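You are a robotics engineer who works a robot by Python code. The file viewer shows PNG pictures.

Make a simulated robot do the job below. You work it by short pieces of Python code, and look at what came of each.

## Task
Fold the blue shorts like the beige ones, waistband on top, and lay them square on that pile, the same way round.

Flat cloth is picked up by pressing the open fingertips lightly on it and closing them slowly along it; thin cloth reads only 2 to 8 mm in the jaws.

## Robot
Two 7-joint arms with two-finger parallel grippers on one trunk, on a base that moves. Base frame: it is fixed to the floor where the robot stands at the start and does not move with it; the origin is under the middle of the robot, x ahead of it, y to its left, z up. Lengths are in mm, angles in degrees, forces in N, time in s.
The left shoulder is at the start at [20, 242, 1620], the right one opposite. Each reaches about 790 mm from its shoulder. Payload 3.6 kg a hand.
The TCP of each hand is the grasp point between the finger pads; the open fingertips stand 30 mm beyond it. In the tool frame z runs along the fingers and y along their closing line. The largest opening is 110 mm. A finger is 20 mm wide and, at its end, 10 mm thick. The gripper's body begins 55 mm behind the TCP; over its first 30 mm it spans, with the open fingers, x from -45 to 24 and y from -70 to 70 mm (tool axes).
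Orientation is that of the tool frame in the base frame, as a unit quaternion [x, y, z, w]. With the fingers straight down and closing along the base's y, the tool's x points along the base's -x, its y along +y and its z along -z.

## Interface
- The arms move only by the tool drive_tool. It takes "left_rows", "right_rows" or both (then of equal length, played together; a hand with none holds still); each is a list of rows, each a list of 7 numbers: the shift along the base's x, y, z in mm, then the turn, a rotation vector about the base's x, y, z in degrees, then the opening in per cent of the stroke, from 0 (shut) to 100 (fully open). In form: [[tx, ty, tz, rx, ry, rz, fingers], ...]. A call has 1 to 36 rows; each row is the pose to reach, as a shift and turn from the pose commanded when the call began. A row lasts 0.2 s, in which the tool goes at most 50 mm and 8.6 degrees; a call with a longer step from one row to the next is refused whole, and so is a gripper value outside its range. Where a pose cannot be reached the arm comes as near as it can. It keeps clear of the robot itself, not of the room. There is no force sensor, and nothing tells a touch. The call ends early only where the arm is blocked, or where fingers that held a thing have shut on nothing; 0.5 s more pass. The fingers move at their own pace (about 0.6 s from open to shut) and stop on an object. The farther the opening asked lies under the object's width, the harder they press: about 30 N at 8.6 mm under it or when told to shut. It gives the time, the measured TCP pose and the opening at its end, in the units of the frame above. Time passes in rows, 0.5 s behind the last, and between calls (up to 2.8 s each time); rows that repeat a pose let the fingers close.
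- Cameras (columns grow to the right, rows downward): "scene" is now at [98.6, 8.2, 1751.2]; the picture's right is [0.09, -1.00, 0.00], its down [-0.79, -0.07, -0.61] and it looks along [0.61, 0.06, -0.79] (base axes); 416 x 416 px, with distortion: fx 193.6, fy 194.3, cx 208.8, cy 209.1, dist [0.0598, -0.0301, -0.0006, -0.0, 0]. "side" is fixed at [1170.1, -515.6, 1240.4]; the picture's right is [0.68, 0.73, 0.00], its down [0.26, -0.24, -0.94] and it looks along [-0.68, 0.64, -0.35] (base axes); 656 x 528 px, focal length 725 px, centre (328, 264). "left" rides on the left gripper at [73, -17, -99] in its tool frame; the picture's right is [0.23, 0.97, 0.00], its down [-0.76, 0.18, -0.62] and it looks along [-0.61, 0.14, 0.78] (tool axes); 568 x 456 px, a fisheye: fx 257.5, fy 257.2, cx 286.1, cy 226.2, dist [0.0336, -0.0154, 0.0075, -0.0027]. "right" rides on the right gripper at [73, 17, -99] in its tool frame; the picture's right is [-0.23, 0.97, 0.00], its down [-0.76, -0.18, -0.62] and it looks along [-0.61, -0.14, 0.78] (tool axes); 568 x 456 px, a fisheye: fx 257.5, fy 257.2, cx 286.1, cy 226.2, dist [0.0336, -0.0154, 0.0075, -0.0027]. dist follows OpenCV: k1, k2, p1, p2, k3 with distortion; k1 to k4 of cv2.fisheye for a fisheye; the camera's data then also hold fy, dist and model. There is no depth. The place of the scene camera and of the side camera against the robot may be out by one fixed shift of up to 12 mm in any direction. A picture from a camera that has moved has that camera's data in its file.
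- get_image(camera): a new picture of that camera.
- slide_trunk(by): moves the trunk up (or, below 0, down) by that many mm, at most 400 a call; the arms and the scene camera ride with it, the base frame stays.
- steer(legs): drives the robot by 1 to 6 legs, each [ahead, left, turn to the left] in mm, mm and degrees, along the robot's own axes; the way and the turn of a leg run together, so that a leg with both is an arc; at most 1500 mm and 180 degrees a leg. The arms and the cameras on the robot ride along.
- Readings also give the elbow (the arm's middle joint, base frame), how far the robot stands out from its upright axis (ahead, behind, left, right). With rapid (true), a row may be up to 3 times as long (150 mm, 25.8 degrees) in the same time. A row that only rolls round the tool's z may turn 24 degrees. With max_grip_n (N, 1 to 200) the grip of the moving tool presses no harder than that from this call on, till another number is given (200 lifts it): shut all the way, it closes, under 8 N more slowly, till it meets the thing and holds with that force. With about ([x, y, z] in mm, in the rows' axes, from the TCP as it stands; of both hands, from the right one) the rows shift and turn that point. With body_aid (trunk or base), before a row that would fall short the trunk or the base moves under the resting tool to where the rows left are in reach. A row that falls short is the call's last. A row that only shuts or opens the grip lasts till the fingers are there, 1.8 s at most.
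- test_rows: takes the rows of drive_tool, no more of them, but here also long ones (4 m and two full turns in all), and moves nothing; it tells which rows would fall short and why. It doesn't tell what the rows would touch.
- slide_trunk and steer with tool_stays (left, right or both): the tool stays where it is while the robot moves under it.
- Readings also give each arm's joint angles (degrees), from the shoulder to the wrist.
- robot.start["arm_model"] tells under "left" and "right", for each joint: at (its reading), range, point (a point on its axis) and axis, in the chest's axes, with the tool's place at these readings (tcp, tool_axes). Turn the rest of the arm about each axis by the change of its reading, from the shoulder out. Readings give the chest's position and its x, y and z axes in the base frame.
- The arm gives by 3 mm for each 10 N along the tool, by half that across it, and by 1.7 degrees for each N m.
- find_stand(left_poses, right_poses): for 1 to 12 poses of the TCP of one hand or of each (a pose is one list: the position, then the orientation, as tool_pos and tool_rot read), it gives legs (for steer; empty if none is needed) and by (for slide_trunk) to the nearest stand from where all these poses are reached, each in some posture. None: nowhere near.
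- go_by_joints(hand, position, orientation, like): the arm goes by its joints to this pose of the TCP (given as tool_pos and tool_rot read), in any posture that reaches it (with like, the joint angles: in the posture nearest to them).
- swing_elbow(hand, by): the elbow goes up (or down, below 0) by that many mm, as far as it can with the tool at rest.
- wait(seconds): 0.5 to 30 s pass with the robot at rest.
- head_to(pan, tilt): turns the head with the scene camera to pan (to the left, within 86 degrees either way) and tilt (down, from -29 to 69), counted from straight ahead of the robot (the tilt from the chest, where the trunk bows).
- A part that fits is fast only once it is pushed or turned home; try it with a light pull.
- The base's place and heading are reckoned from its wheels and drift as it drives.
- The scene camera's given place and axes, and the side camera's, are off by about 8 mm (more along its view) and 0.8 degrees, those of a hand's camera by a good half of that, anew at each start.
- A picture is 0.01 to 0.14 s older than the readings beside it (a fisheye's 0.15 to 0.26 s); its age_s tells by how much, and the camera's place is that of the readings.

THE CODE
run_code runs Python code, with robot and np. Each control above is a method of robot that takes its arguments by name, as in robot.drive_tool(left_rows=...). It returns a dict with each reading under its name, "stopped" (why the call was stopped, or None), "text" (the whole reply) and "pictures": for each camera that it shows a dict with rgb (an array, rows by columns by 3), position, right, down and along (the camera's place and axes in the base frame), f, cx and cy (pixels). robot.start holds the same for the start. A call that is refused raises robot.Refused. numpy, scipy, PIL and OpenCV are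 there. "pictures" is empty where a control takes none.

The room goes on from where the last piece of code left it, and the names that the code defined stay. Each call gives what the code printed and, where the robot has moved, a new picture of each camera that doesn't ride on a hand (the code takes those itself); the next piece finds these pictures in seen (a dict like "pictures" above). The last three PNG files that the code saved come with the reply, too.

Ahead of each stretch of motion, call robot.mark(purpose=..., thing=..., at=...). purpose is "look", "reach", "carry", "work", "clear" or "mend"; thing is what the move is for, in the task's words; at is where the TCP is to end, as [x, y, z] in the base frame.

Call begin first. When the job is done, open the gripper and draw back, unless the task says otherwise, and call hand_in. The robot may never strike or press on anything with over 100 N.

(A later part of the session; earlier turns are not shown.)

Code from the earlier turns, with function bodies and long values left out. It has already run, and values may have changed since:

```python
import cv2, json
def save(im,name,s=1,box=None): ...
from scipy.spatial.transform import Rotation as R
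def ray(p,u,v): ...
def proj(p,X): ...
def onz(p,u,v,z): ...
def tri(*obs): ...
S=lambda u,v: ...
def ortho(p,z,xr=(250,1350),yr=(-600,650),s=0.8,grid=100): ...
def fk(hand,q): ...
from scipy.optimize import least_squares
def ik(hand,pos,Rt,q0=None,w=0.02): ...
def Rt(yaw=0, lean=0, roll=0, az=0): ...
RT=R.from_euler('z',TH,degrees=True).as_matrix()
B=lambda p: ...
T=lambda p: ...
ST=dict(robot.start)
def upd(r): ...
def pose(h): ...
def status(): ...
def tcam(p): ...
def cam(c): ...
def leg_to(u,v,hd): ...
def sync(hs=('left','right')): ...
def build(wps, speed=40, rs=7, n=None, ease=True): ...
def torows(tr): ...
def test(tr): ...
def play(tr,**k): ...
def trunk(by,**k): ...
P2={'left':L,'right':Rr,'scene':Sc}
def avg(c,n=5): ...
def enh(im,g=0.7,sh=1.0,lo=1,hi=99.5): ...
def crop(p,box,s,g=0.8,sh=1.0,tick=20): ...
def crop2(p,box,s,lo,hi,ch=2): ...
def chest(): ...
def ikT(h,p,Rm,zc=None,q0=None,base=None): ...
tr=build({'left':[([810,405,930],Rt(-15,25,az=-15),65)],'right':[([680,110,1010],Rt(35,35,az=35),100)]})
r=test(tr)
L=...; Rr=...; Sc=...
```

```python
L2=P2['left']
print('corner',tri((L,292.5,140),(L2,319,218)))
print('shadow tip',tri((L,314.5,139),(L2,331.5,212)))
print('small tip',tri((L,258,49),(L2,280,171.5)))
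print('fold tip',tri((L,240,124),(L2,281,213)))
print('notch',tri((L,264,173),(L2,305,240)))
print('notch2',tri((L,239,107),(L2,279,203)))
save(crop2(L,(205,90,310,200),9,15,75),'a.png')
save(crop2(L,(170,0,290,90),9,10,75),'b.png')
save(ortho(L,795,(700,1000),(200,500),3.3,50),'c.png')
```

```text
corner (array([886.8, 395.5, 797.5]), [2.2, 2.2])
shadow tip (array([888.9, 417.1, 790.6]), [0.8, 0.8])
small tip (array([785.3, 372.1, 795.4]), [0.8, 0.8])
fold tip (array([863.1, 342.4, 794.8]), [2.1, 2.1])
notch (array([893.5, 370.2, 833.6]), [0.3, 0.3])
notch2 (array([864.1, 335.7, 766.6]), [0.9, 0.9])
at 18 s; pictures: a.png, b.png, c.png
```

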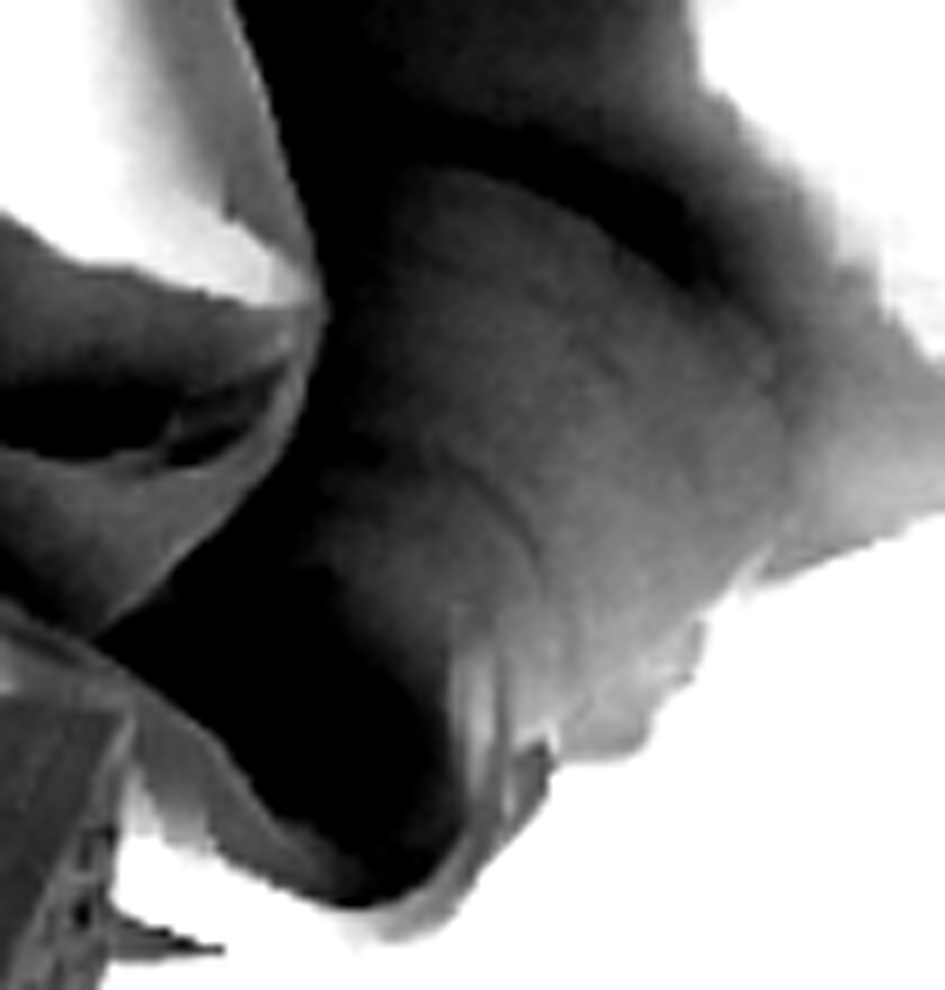

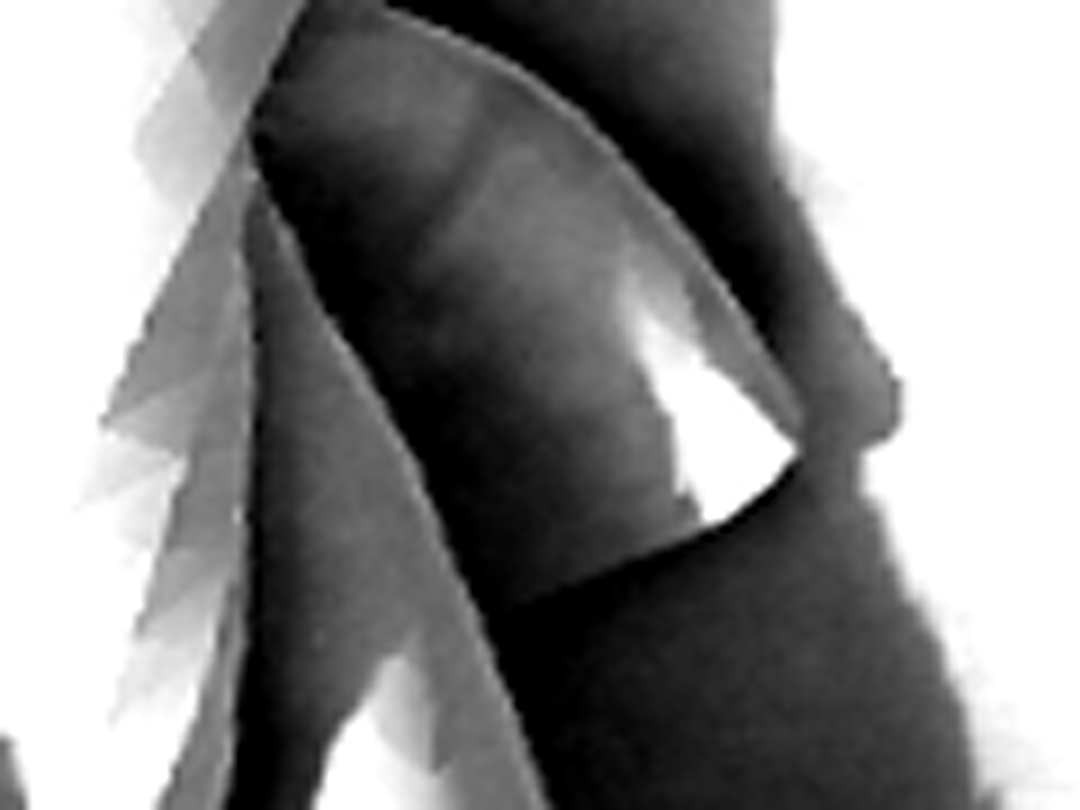

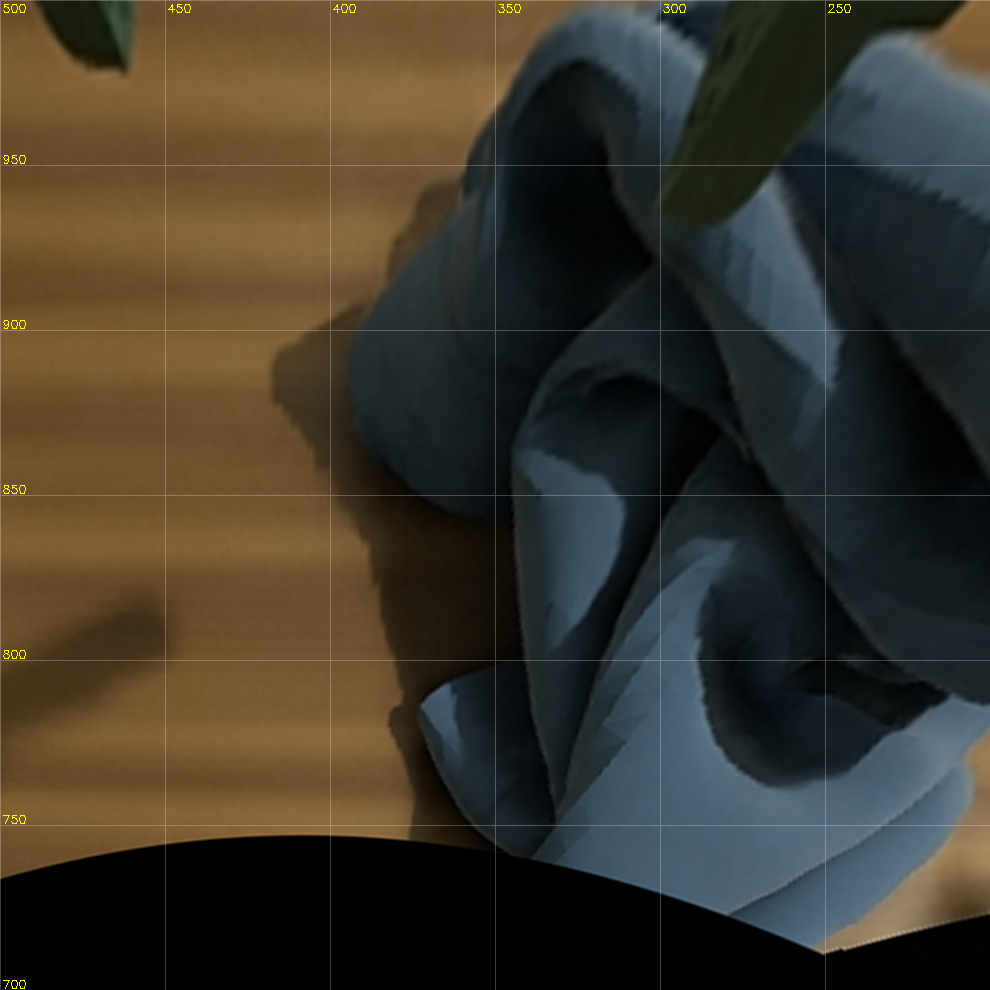

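```python
P3={'left':L,'right':Rr,'scene':Sc}
robot.mark(purpose='reach',thing='waistband corner of the blue shorts',at=B([772,368,810]).tolist())
Rg=Rt(-65,28,az=-65)
print(ikT('left',np.array([778,352,783.])-30*Rg[:,2],Rg))
tr=build({'left':[([762,400,880],Rg,55)]})
r=test(tr)
if 'every row' in r['text']:
    play(tr); status()
    L=avg('left')
    save(crop(L,(100,20,460,300),3.2,0.55),'a.png')
```

```text
(array([ 46.,  -2., -15.,  56.,  59., -94., -28.]), np.float64(0.0), np.float64(0.0), array([449., 496., 983.]))
every row is in reach
t 20.7 stopped None base uv [173. 260.] hd 2.8 chest z 1209.9
left [761.4 399.8 879.9] z [ 0.19 -0.42 -0.89] y [ 0.91  0.42 -0.  ] w 62.0 q [45.8, 3.0, -13.5, 72.3, 70.8, -113.0, -13.5] elb [446. 523. 981.]
right [ 680.4  109.9 1009.4] z [ 0.47  0.33 -0.82] y [-0.57  0.82  0.  ] w 109.9 q [33.5, 6.9, -6.7, 122.0, 85.6, -147.3, 50.6] elb [416.  -6. 942.]
at 21 s; pictures: scene, side, a.png
```

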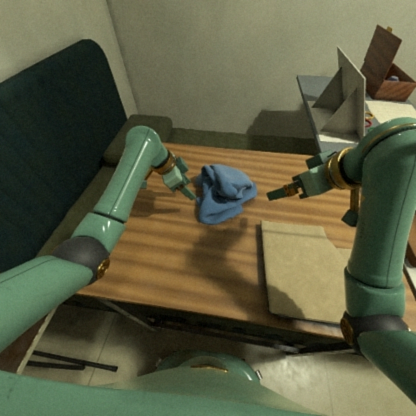

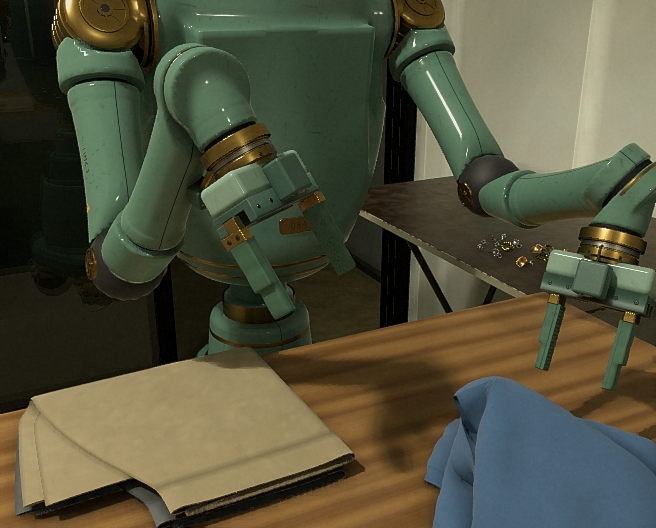

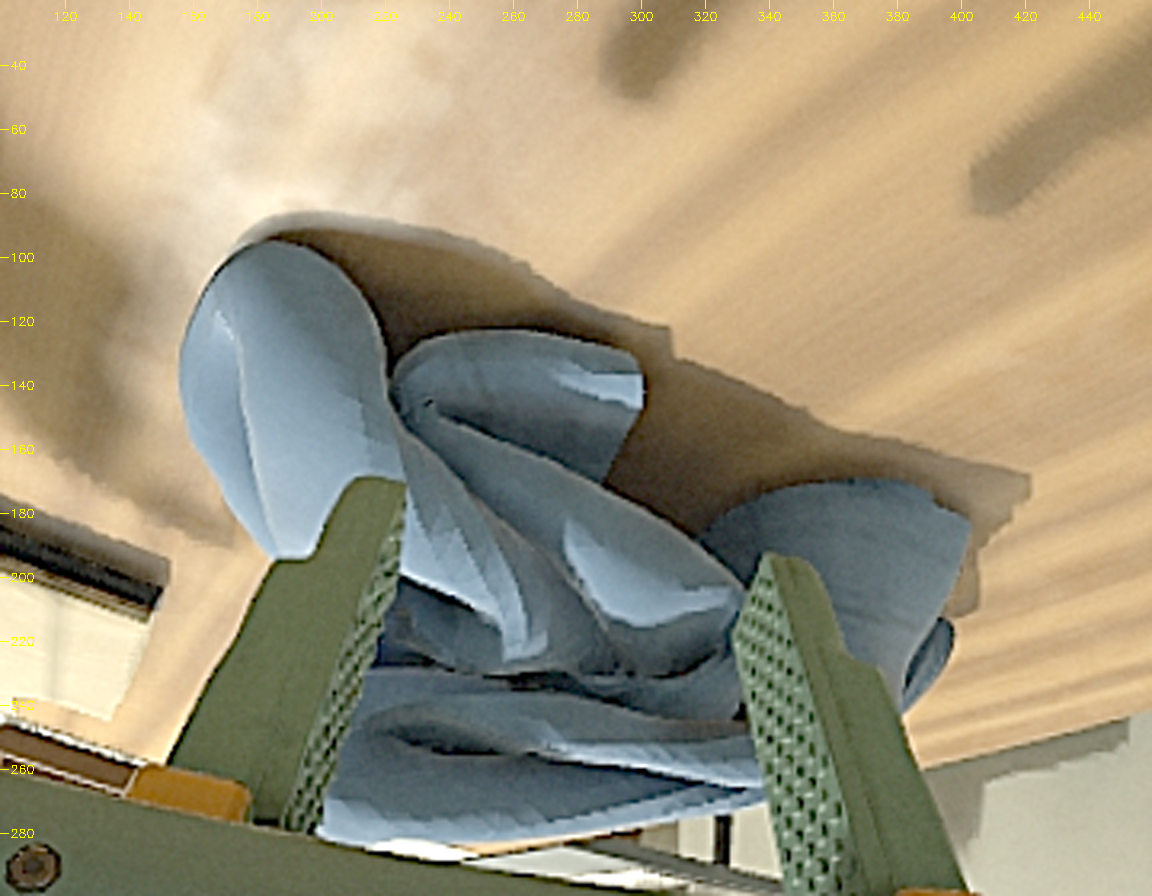

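```python
P4={'left':L}; L3=P3['left']
save(crop2(L,(300,150,430,260),8,15,90),'a.png')
save(crop2(L,(205,100,325,200),8,15,90),'b.png')
print('corner',tri((L,403,182),(L3,292.5,140),(L2,319,218)))
print('shadow tip',tri((L,421.5,171),(L3,314.5,139),(L2,331.5,212)))
print('small tip',tri((L,300.5,140),(L3,258,49),(L2,280,171.5)))
print('fold tip',tri((L,328,206),(L3,238,124)))
save(ortho(L,785,(700,1000),(200,500),3.3,50),'c.png')
```

```text
corner (array([904.3, 392.1, 779.1]), [1.0, 2.0, 3.0])
shadow tip (array([900.2, 416.1, 778.6]), [0.7, 1.0, 1.5])
small tip (array([786.6, 371. , 791. ]), [1.8, 1.3, 1.3])
fold tip (array([837.4, 352.6, 822.9]), [2.6, 2.6])
at 21 s; pictures: a.png, b.png, c.png
```

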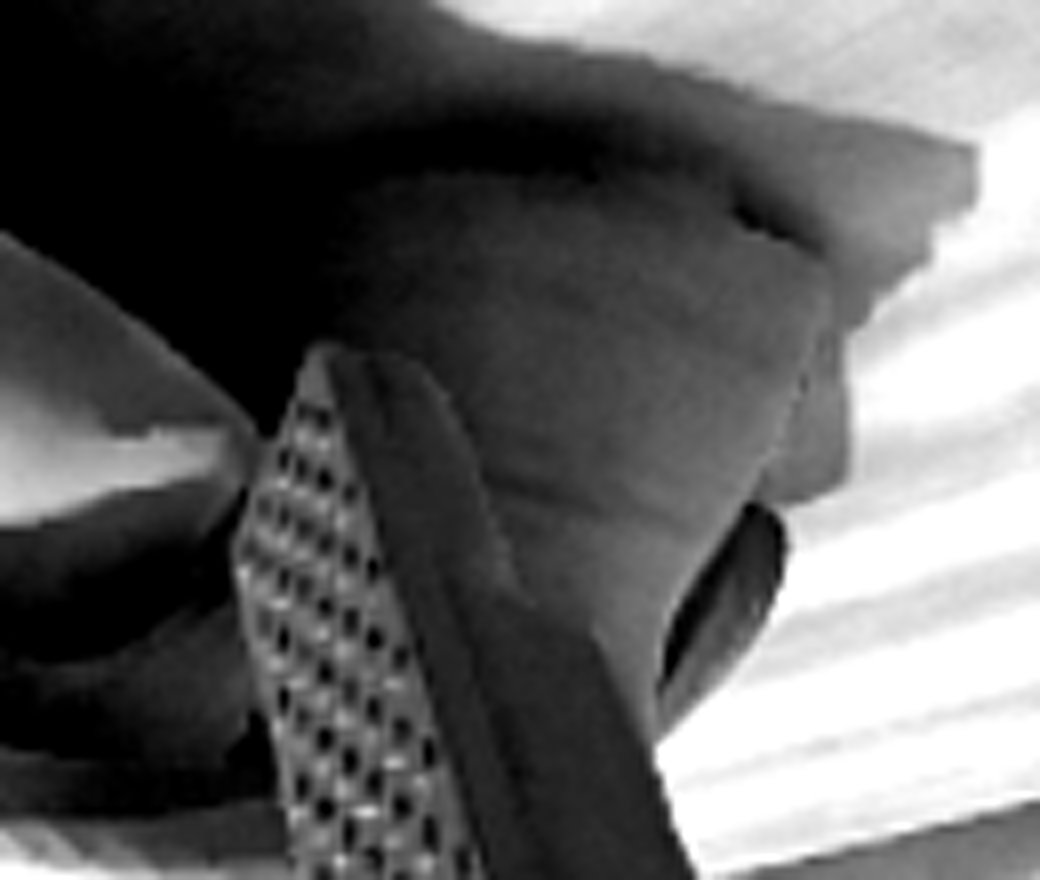

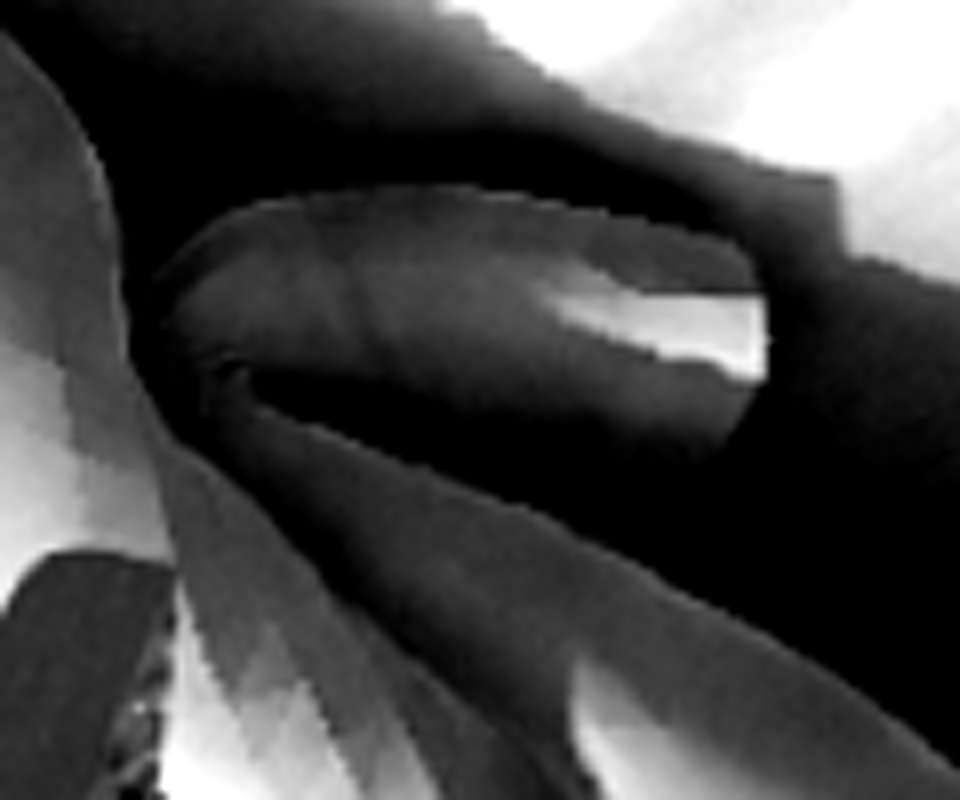

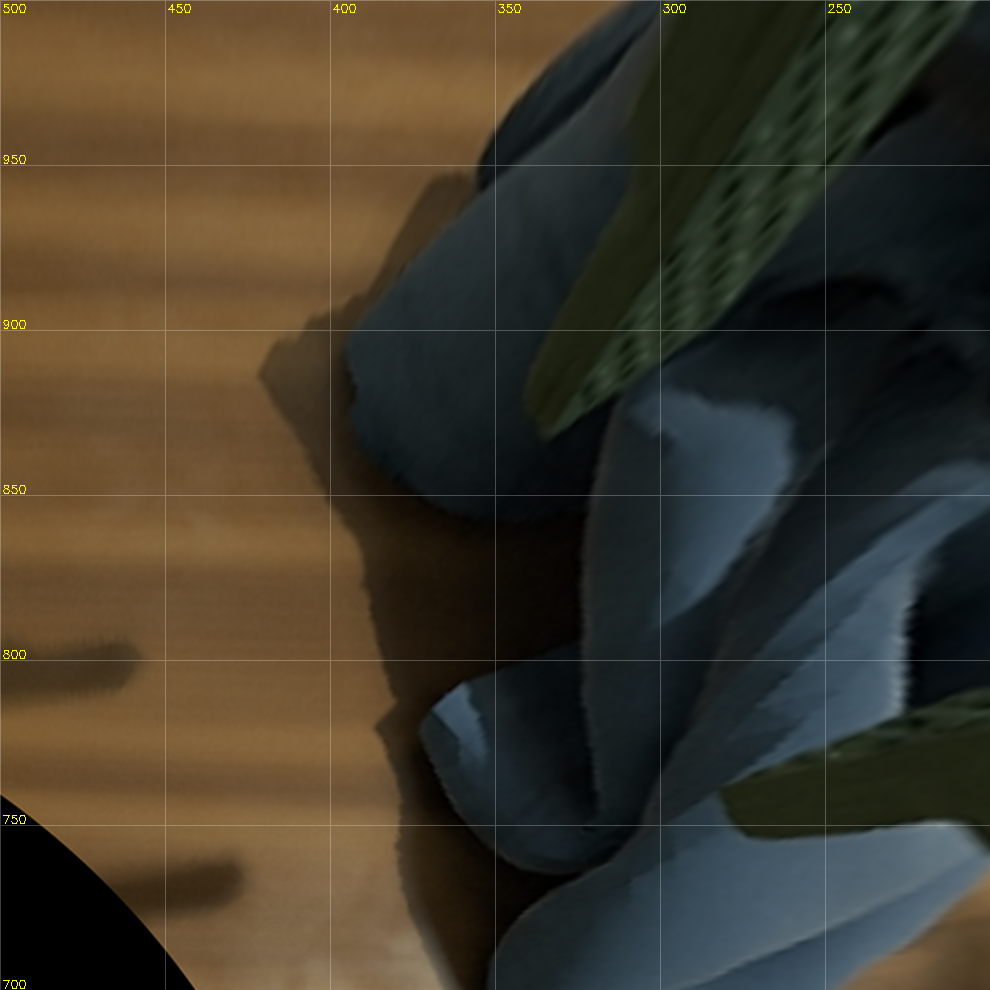

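```python
def tips(h,pz=None,w=None):
    p,Rm=pz or pose(h); w=ST[h+'_grip_width'] if w is None else w
    return np.array([p+Rm@np.array([sx*10,sy*w/2,30]) for sy in(-1,1) for sx in(1,-1)])
def mark_pts(p,box,s,pts,g=0.6):
    a=crop(p,box,s,g)
    for X in pts:
        u,v=proj(p,X); cv2.drawMarker(a,(int((u-box[0]+.5)*s),int((v-box[1]+.5)*s)),(255,0,0),cv2.MARKER_CROSS,12,1)
    return a
print(proj(L,tips('left')))
save(mark_pts(L,(170,140,390,290),5,tips('left')),'a.png')
Rr=avg('right'); print(proj(Rr,tips('right')))
save(mark_pts(Rr,(150,130,450,290),3.8,tips('right'),0.8),'b.png')
Sd=avg('side')
save(mark_pts(Sd,(200,230,656,420),2.5,np.vstack([tips('left'),tips('right')]),0.8),'c.png')
```

```text
[[234.77392419 164.77119233]
 [230.74563874 194.83892788]
 [341.5934728  186.95360017]
 [330.62116681 214.05348848]]
[[193.30320113 195.74562141]
 [205.94623361 221.11344774]
 [377.51476618 158.05565619]
 [378.74991904 188.35708734]]
at 21 s; pictures: a.png, b.png, c.png
```

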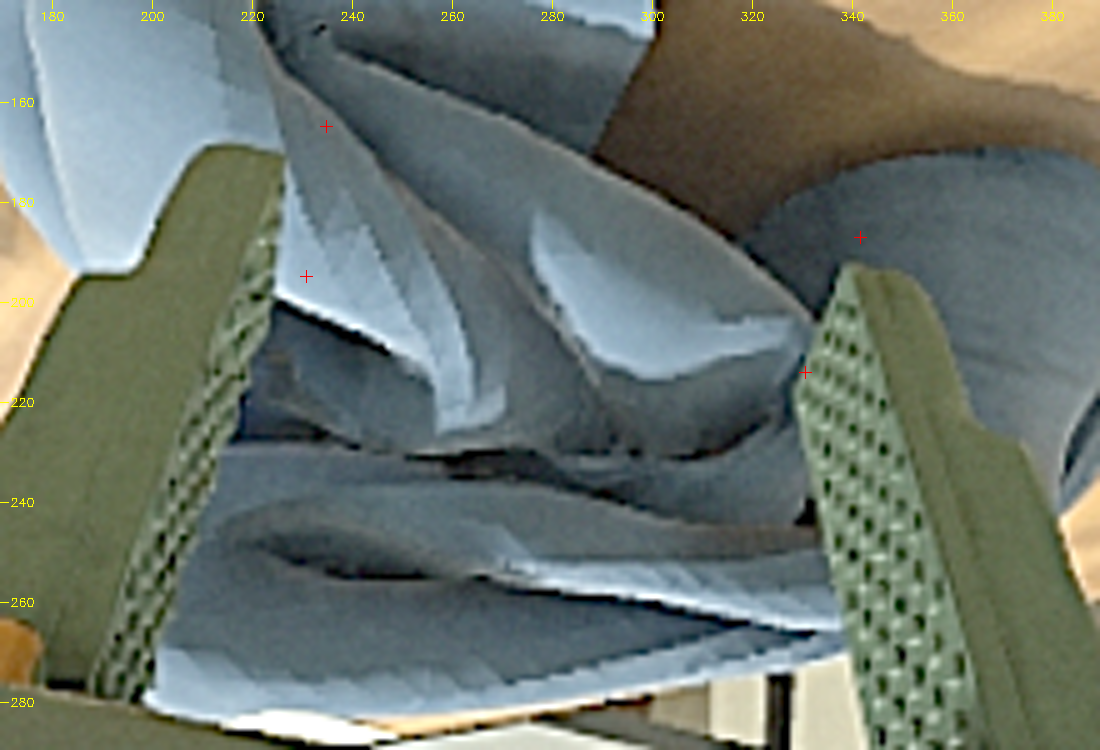

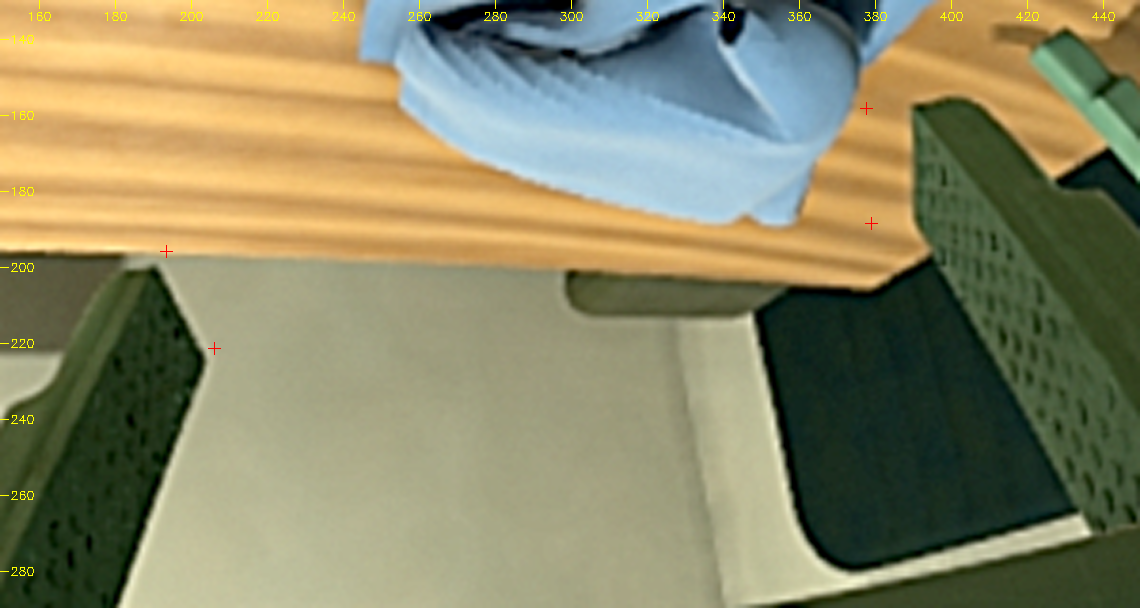

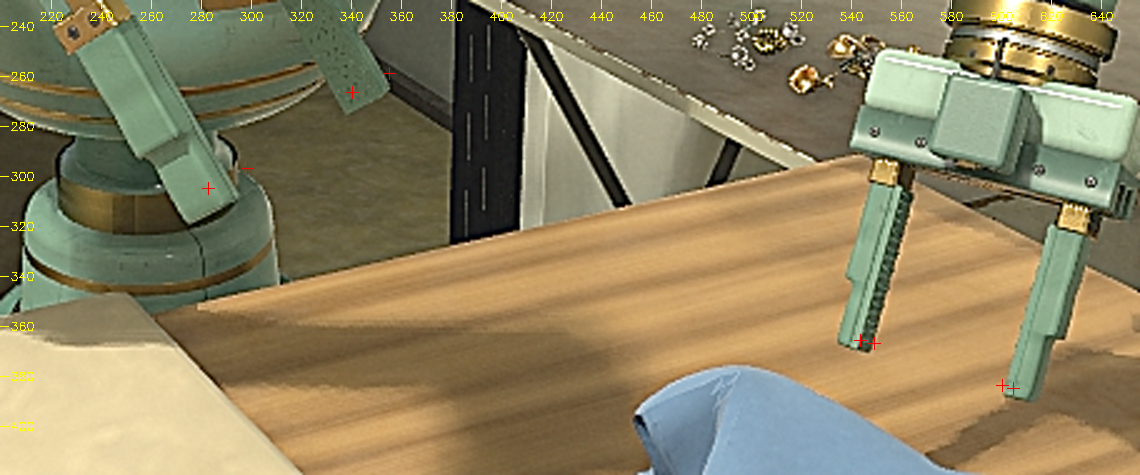

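```python
OFF={}
for h,p,obs in(('left',L,[(226,170),(225,198),(338,192.5),(329,216)]),('right',Rr,[(191,200),(204,224),(390,157),(390,187)])):
    pz=pose(h)
    def f(x):
        q=dict(p); q['position']=p['position']+pz[1]@x[:3]
        return np.r_[(proj(q,tips(h,pz,ST[h+'_grip_width']+x[3]))-np.array(obs)).ravel(),x[:3]/4,x[3]/3]
    s=least_squares(f,np.zeros(4)); print(h,s.x.round(1),s.fun[:8].round(1)); OFF[h]=s.x[:3]
def cam(c):
    p=tcam(robot.get_image(camera=c)['pictures'][c])
    if c in OFF: p['position']=p['position']+pose(c)[1]@OFF[c]
    return p
def fix(p,h,Rm):
    q=dict(p); q['position']=p['position']+Rm@OFF[h]; return q
L4=fix(L,'left',pose('left')[1]); L3f=fix(L3,'left',Rt(-15,25,az=-15)); L2f=fix(L2,'left',Rt(-35,10,az=-35))
print('shadow tip',tri((L4,421.5,171),(L3f,314.5,139),(L2f,331.5,212)))
print('small tip',tri((L4,300.5,140),(L3f,258,49),(L2f,280,171.5)))
def lean(Rm,l,az):
    axis=np.array([np.sin(np.radians(az)),-np.cos(np.radians(az)),0]); return R.from_rotvec(axis*np.radians(l)).as_matrix()@Rm
Rg=lean(Rt(-22,15,az=-22),12,-112)
print(Rg.round(2),ikT('left',np.array([772,368,787.])-30*Rg[:,2],Rg))
```

```text
left [ 4.4  2.  -1.8  4. ] [ 1.4 -1.  -1.   0.1  0.6 -0.9 -1.   1.8]
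right [-1.  -3.   3.9  5.9] [-0.2 -2.2 -0.1 -0.4 -0.2  0.7  0.2  1.7]
shadow tip (array([900.7, 419.9, 776. ]), [1.0, 2.2, 1.9])
small tip (array([786. , 374. , 788.1]), [0.6, 1.2, 1.6])
[[-0.92  0.37  0.16]
 [ 0.31  0.91 -0.28]
 [-0.25 -0.21 -0.94]] (array([  47.,   -4.,  -14.,   58.,   52., -102.,   23.]), np.float64(0.0), np.float64(0.0), array([452., 485., 986.]))
at 21 s; pictures: none, as the robot has not moved
```

```python
ZT=776
tip=np.array([773,368,785.]); G=tip-30*Rg[:,2]
robot.mark(purpose='reach',thing='waistband of the blue shorts',at=B(G).tolist())
tr=build({'left':[(G-40*Rg[:,2]+[0,6,0],Rg,36),(G,Rg,34)]},speed=25)
r=test(tr)
if 'every row' in r['text']:
    play(tr); status()
    L=avg('left')
    save(crop(L,(150,80,420,300),4,0.55),'a.png')
```

```text
every row is in reach
t 23.0 stopped None base uv [173. 260.] hd 2.8 chest z 1209.6
left [767.3 376.7 814.3] z [ 0.16 -0.28 -0.95] y [ 0.37  0.91 -0.21] w 38.0 q [47.4, -3.5, -15.1, 57.3, 52.9, -101.8, 23.2] elb [453. 488. 988.]
right [ 680.   109.9 1009.8] z [ 0.47  0.33 -0.82] y [-0.57  0.82  0.  ] w 109.9 q [33.5, 6.9, -6.7, 122.0, 85.5, -147.3, 50.6] elb [416.  -6. 942.]
at 23 s; pictures: scene, side, a.png
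```

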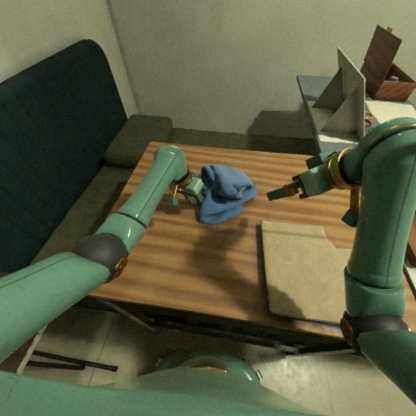

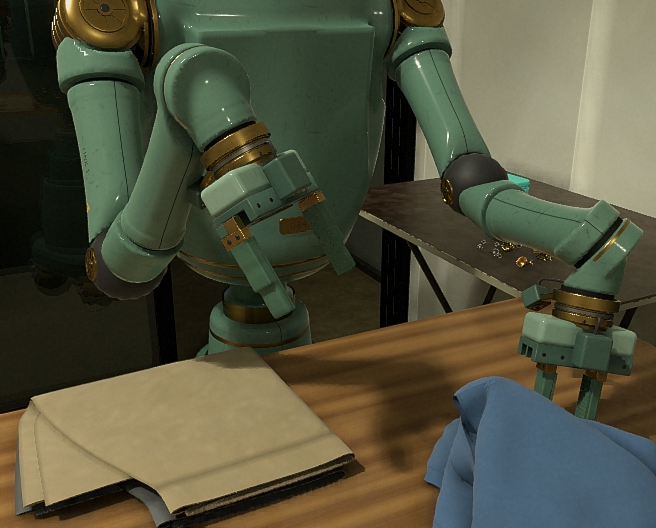

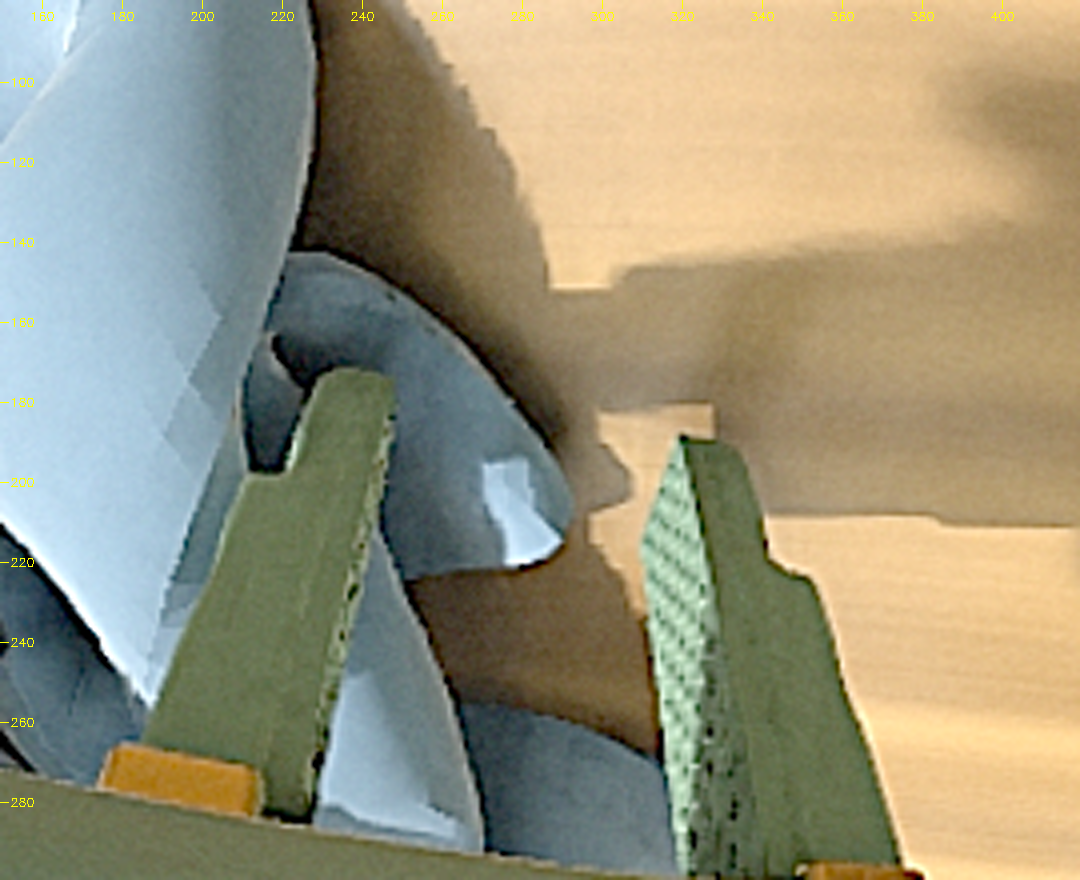

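```python
c=np.array([0.37,0.93,0])
tr=build({'left':[(G+[0,0,-5],Rg,34),(G+[0,0,-8]-15*c,Rg,0)]},n=7,ease=False)
tr['left']=[(G+[0,0,-5],Rg,34)]+[(G+[0,0,-5-3.5*s]-15*c*s,Rg,34*(1-s)) for s in np.linspace(0,1,6)[1:]]
tr['left']+= [tr['left'][-1]]
play(tr); status()
L=avg('left')
save(crop(L,(150,80,420,300),4,0.55),'a.png')
```

```text
t 24.5 stopped None base uv [173. 260.] hd 2.8 chest z 1209.9
left [763.8 367.4 810.7] z [ 0.17 -0.27 -0.95] y [ 0.36  0.91 -0.2 ] w 2.3 q [46.7, -4.4, -16.0, 57.8, 51.3, -100.9, 24.4] elb [451. 482. 985.]
right [ 679.7  110.5 1009.5] z [ 0.47  0.33 -0.82] y [-0.57  0.82  0.  ] w 109.9 q [33.4, 6.9, -6.7, 122.0, 85.5, -147.3, 50.5] elb [416.  -6. 942.]
at 24 s; pictures: scene, side, a.png
```

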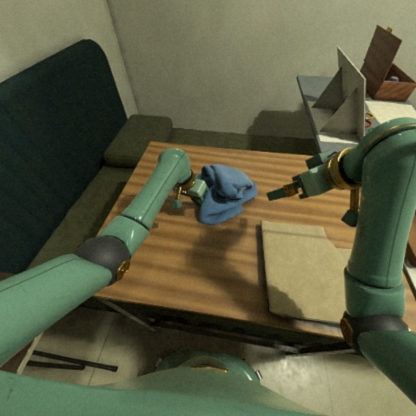

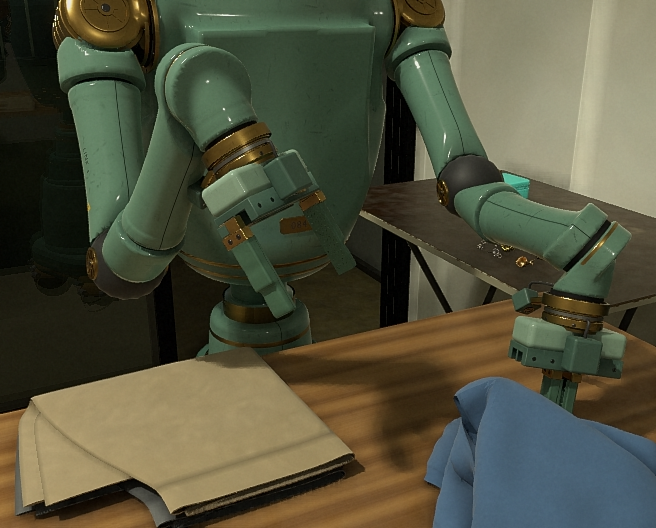

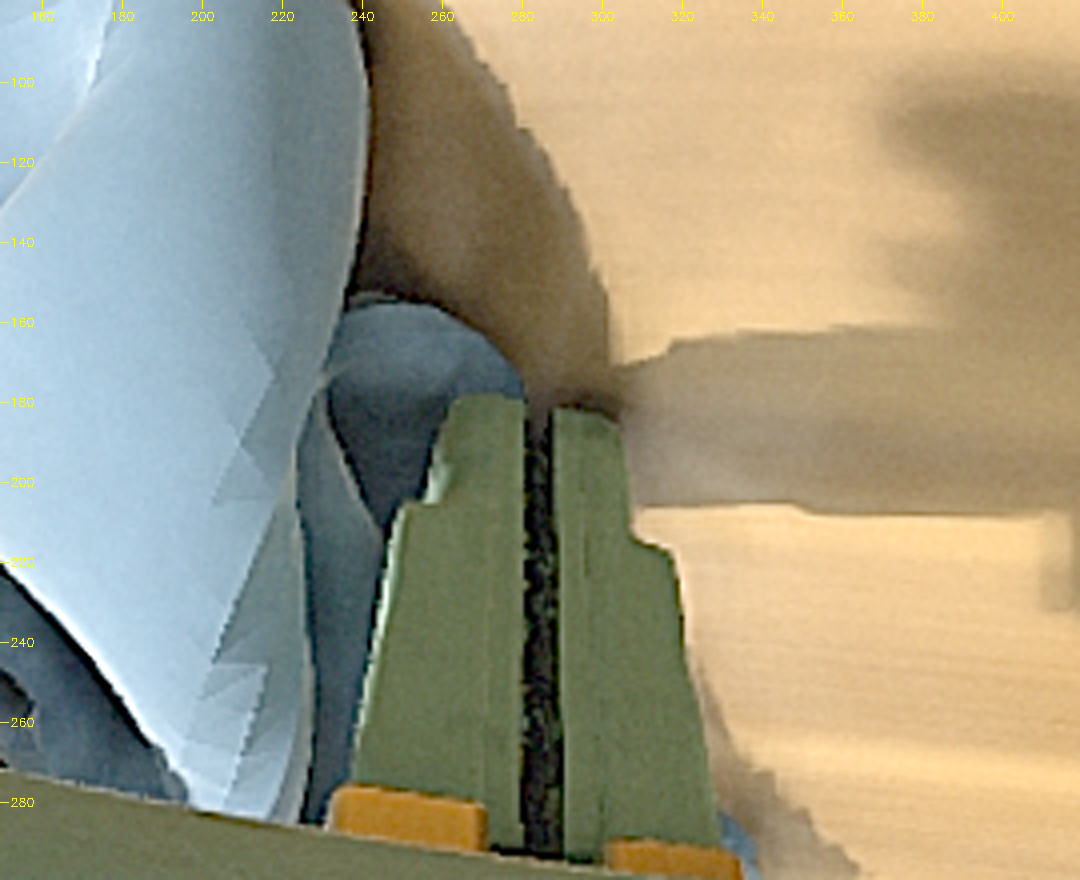

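```python
robot.mark(purpose='work',thing='blue shorts: lift by the waistband to open them out',at=B([730,410,880]).tolist())
tr=build({'left':[([755,380,830],Rg,0),([735,410,880],Rt(-22,25,az=-22),0)]},speed=25)
play(tr); status()
L=avg('left')
save(crop(L,(100,20,460,300),3.2,0.55),'a.png')
```

```text
t 25.9 stopped None base uv [173. 260.] hd 2.8 chest z 1209.7
left [734. 410. 880.] z [ 0.38 -0.16 -0.91] y [ 0.38  0.93 -0.01] w 2.0 q [35.1, 0.8, -15.9, 91.3, 49.9, -114.3, 32.0] elb [401. 508. 944.]
right [ 680.5  109.6 1009.4] z [ 0.47  0.33 -0.82] y [-0.57  0.82  0.  ] w 109.9 q [33.5, 6.9, -6.7, 122.0, 85.6, -147.3, 50.6] elb [416.  -6. 942.]
at 26 s; pictures: scene, side, a.png
```

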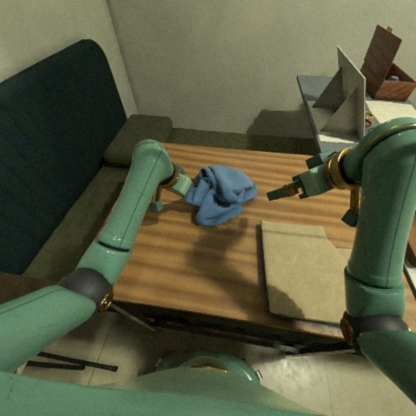

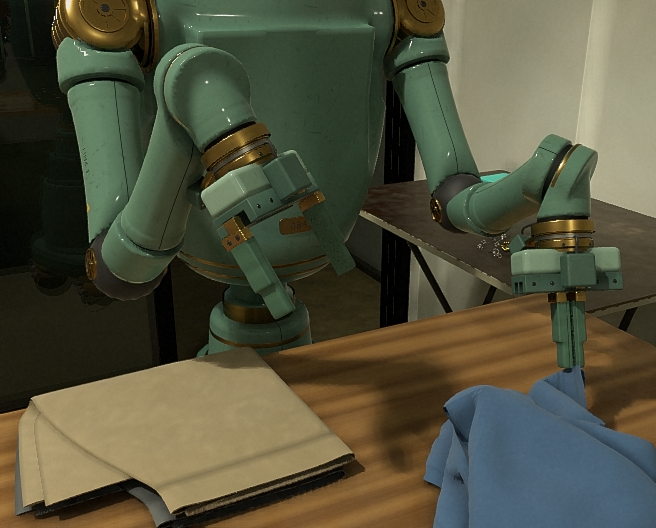

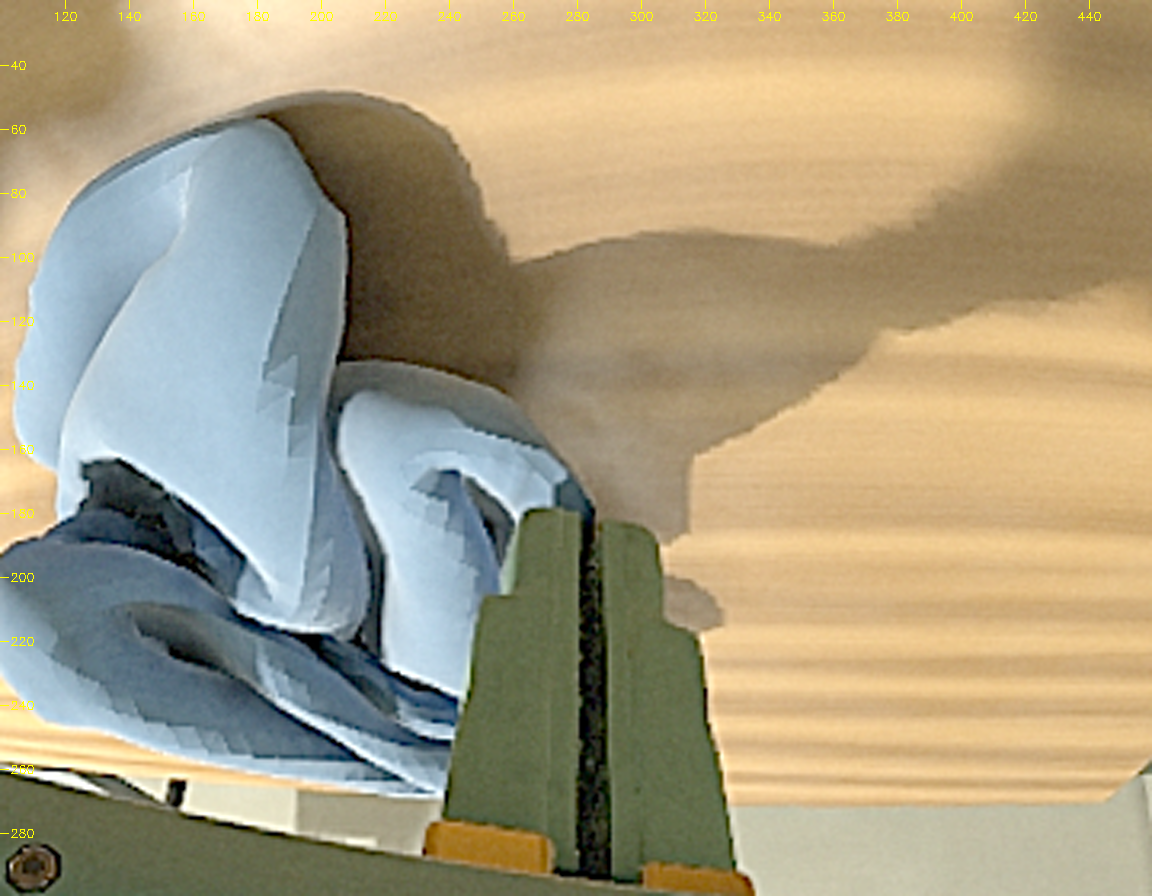

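```python
robot.mark(purpose='work',thing='blue shorts: lift by the waistband to open them out',at=B([690,340,1300]).tolist())
tr=build({'left':[([720,380,980],Rt(-22,38,az=-22),0),([700,340,1100],Rt(-25,55,az=-25),0)]},speed=30)
r=test(tr)
if 'every row' in r['text']:
    play(tr); status()
    if ST['left_grip_width']>1:
        trunk(200); status()
    Sd=avg('side',3); Rr=avg('right',3); Sc=avg('scene',3)
    save(crop(Sd,(330,0,656,528),2,0.8),'a.png'); save(crop(Rr,(100,0,568,400),2.3,0.8),'b.png')
```

```text
every row is in reach
t 28.2 stopped None base uv [173. 260.] hd 2.8 chest z 1209.7
left [ 699.7  339.8 1100.3] z [ 0.74 -0.34 -0.58] y [0.42 0.91 0.  ] w 2.0 q [39.3, -9.2, -17.1, 122.0, 51.8, -125.2, 41.8] elb [419. 454. 962.]
right [ 680.6  109.6 1009.3] z [ 0.47  0.33 -0.82] y [-0.57  0.82  0.  ] w 109.9 q [33.5, 6.9, -6.7, 122.0, 85.6, -147.3, 50.6] elb [416.  -6. 942.]
t 31.7 stopped None base uv [173. 260.] hd 2.8 chest z 1409.5
left [ 699.8  339.6 1297.9] z [ 0.74 -0.35 -0.58] y [ 0.42  0.91 -0.  ] w 2.0 q [37.2, -6.1, -17.1, 113.5, 50.1, -115.9, 38.0] elb [ 399.  469. 1175.]
right [ 680.4  110.  1208.4] z [ 0.47  0.33 -0.82] y [-0.57  0.82 -0.  ] w 109.9 q [47.5, 39.7, -41.6, 113.2, 82.9, -99.9, 49.7] elb [ 419. -156. 1251.]
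at 35 s; pictures: scene, side, a.png, b.png
```

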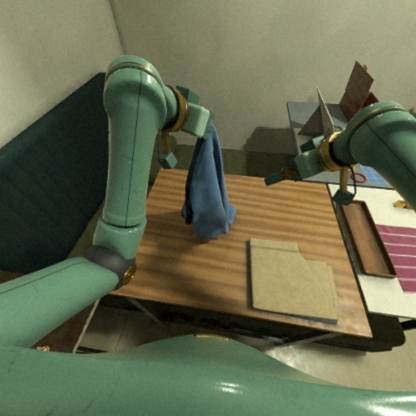

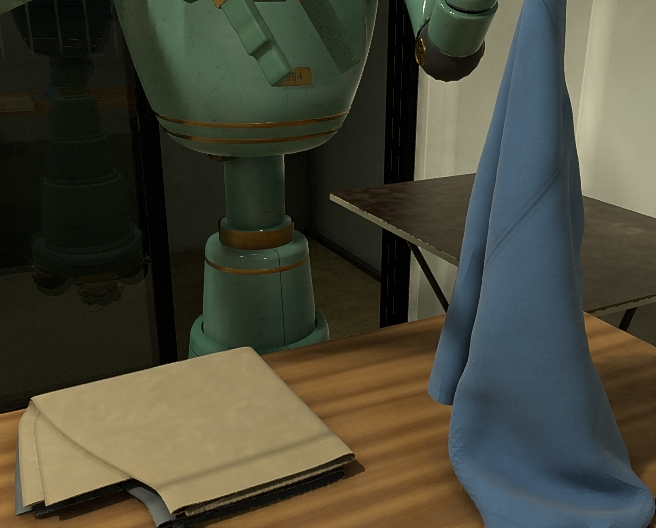

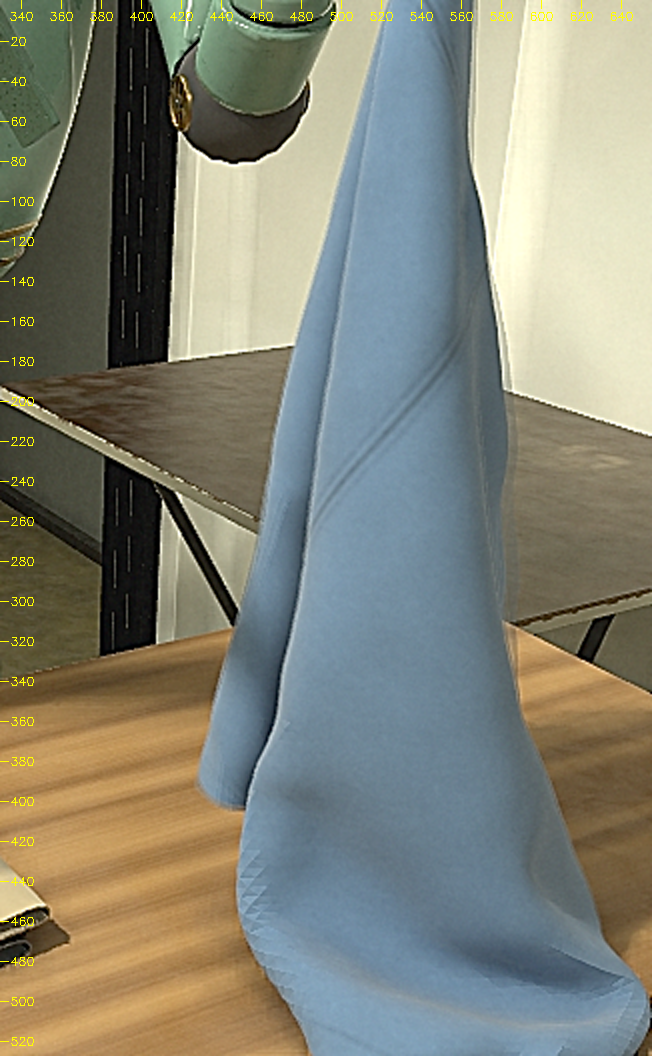

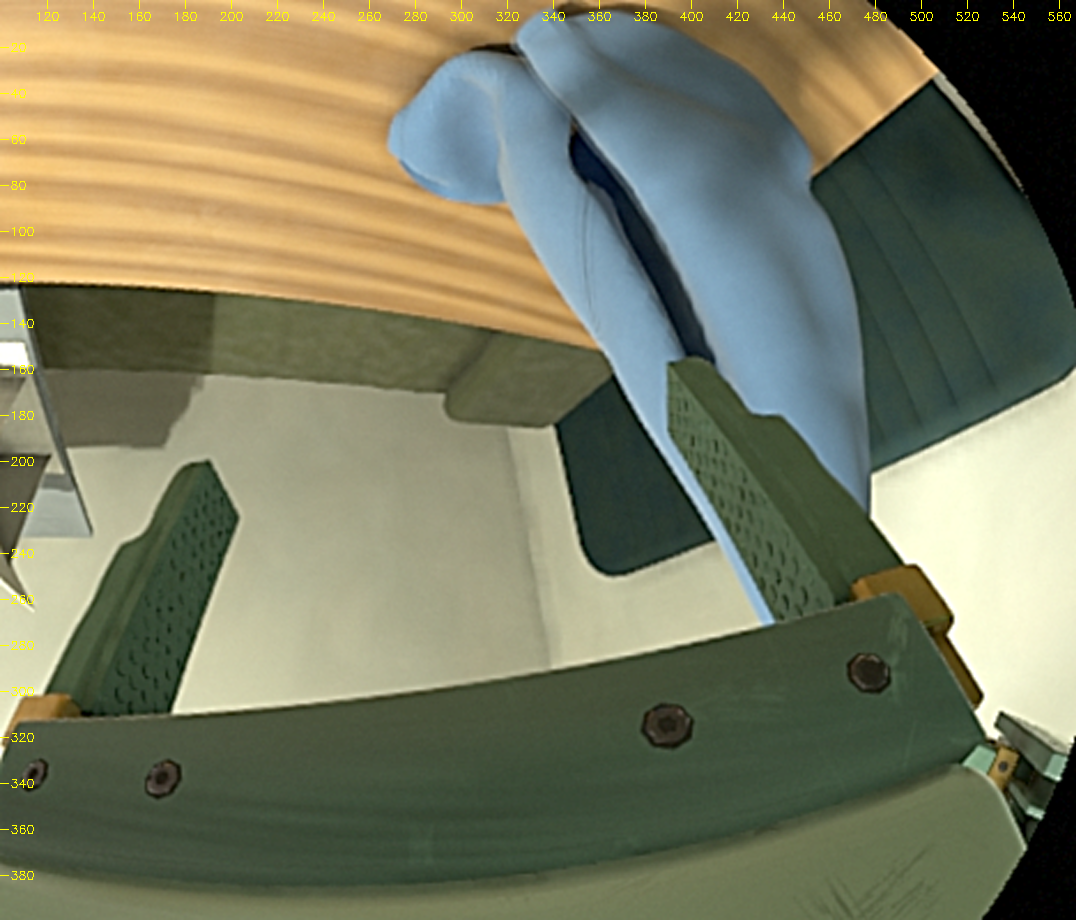

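```python
L=avg('left',4); Sc=avg('scene',6); Sd=avg('side',3)
print(ST['time'])
save(crop(L,(60,0,500,330),2.6,0.6),'a.png'); save(crop(Sc,(155,90,265,255),6.5,0.7,tick=10),'b.png'); save(crop(Sd,(470,0,620,280),4,1.0,sh=2),'c.png')
```

```text
31.7
at 35 s; pictures: a.png, b.png, c.png
```

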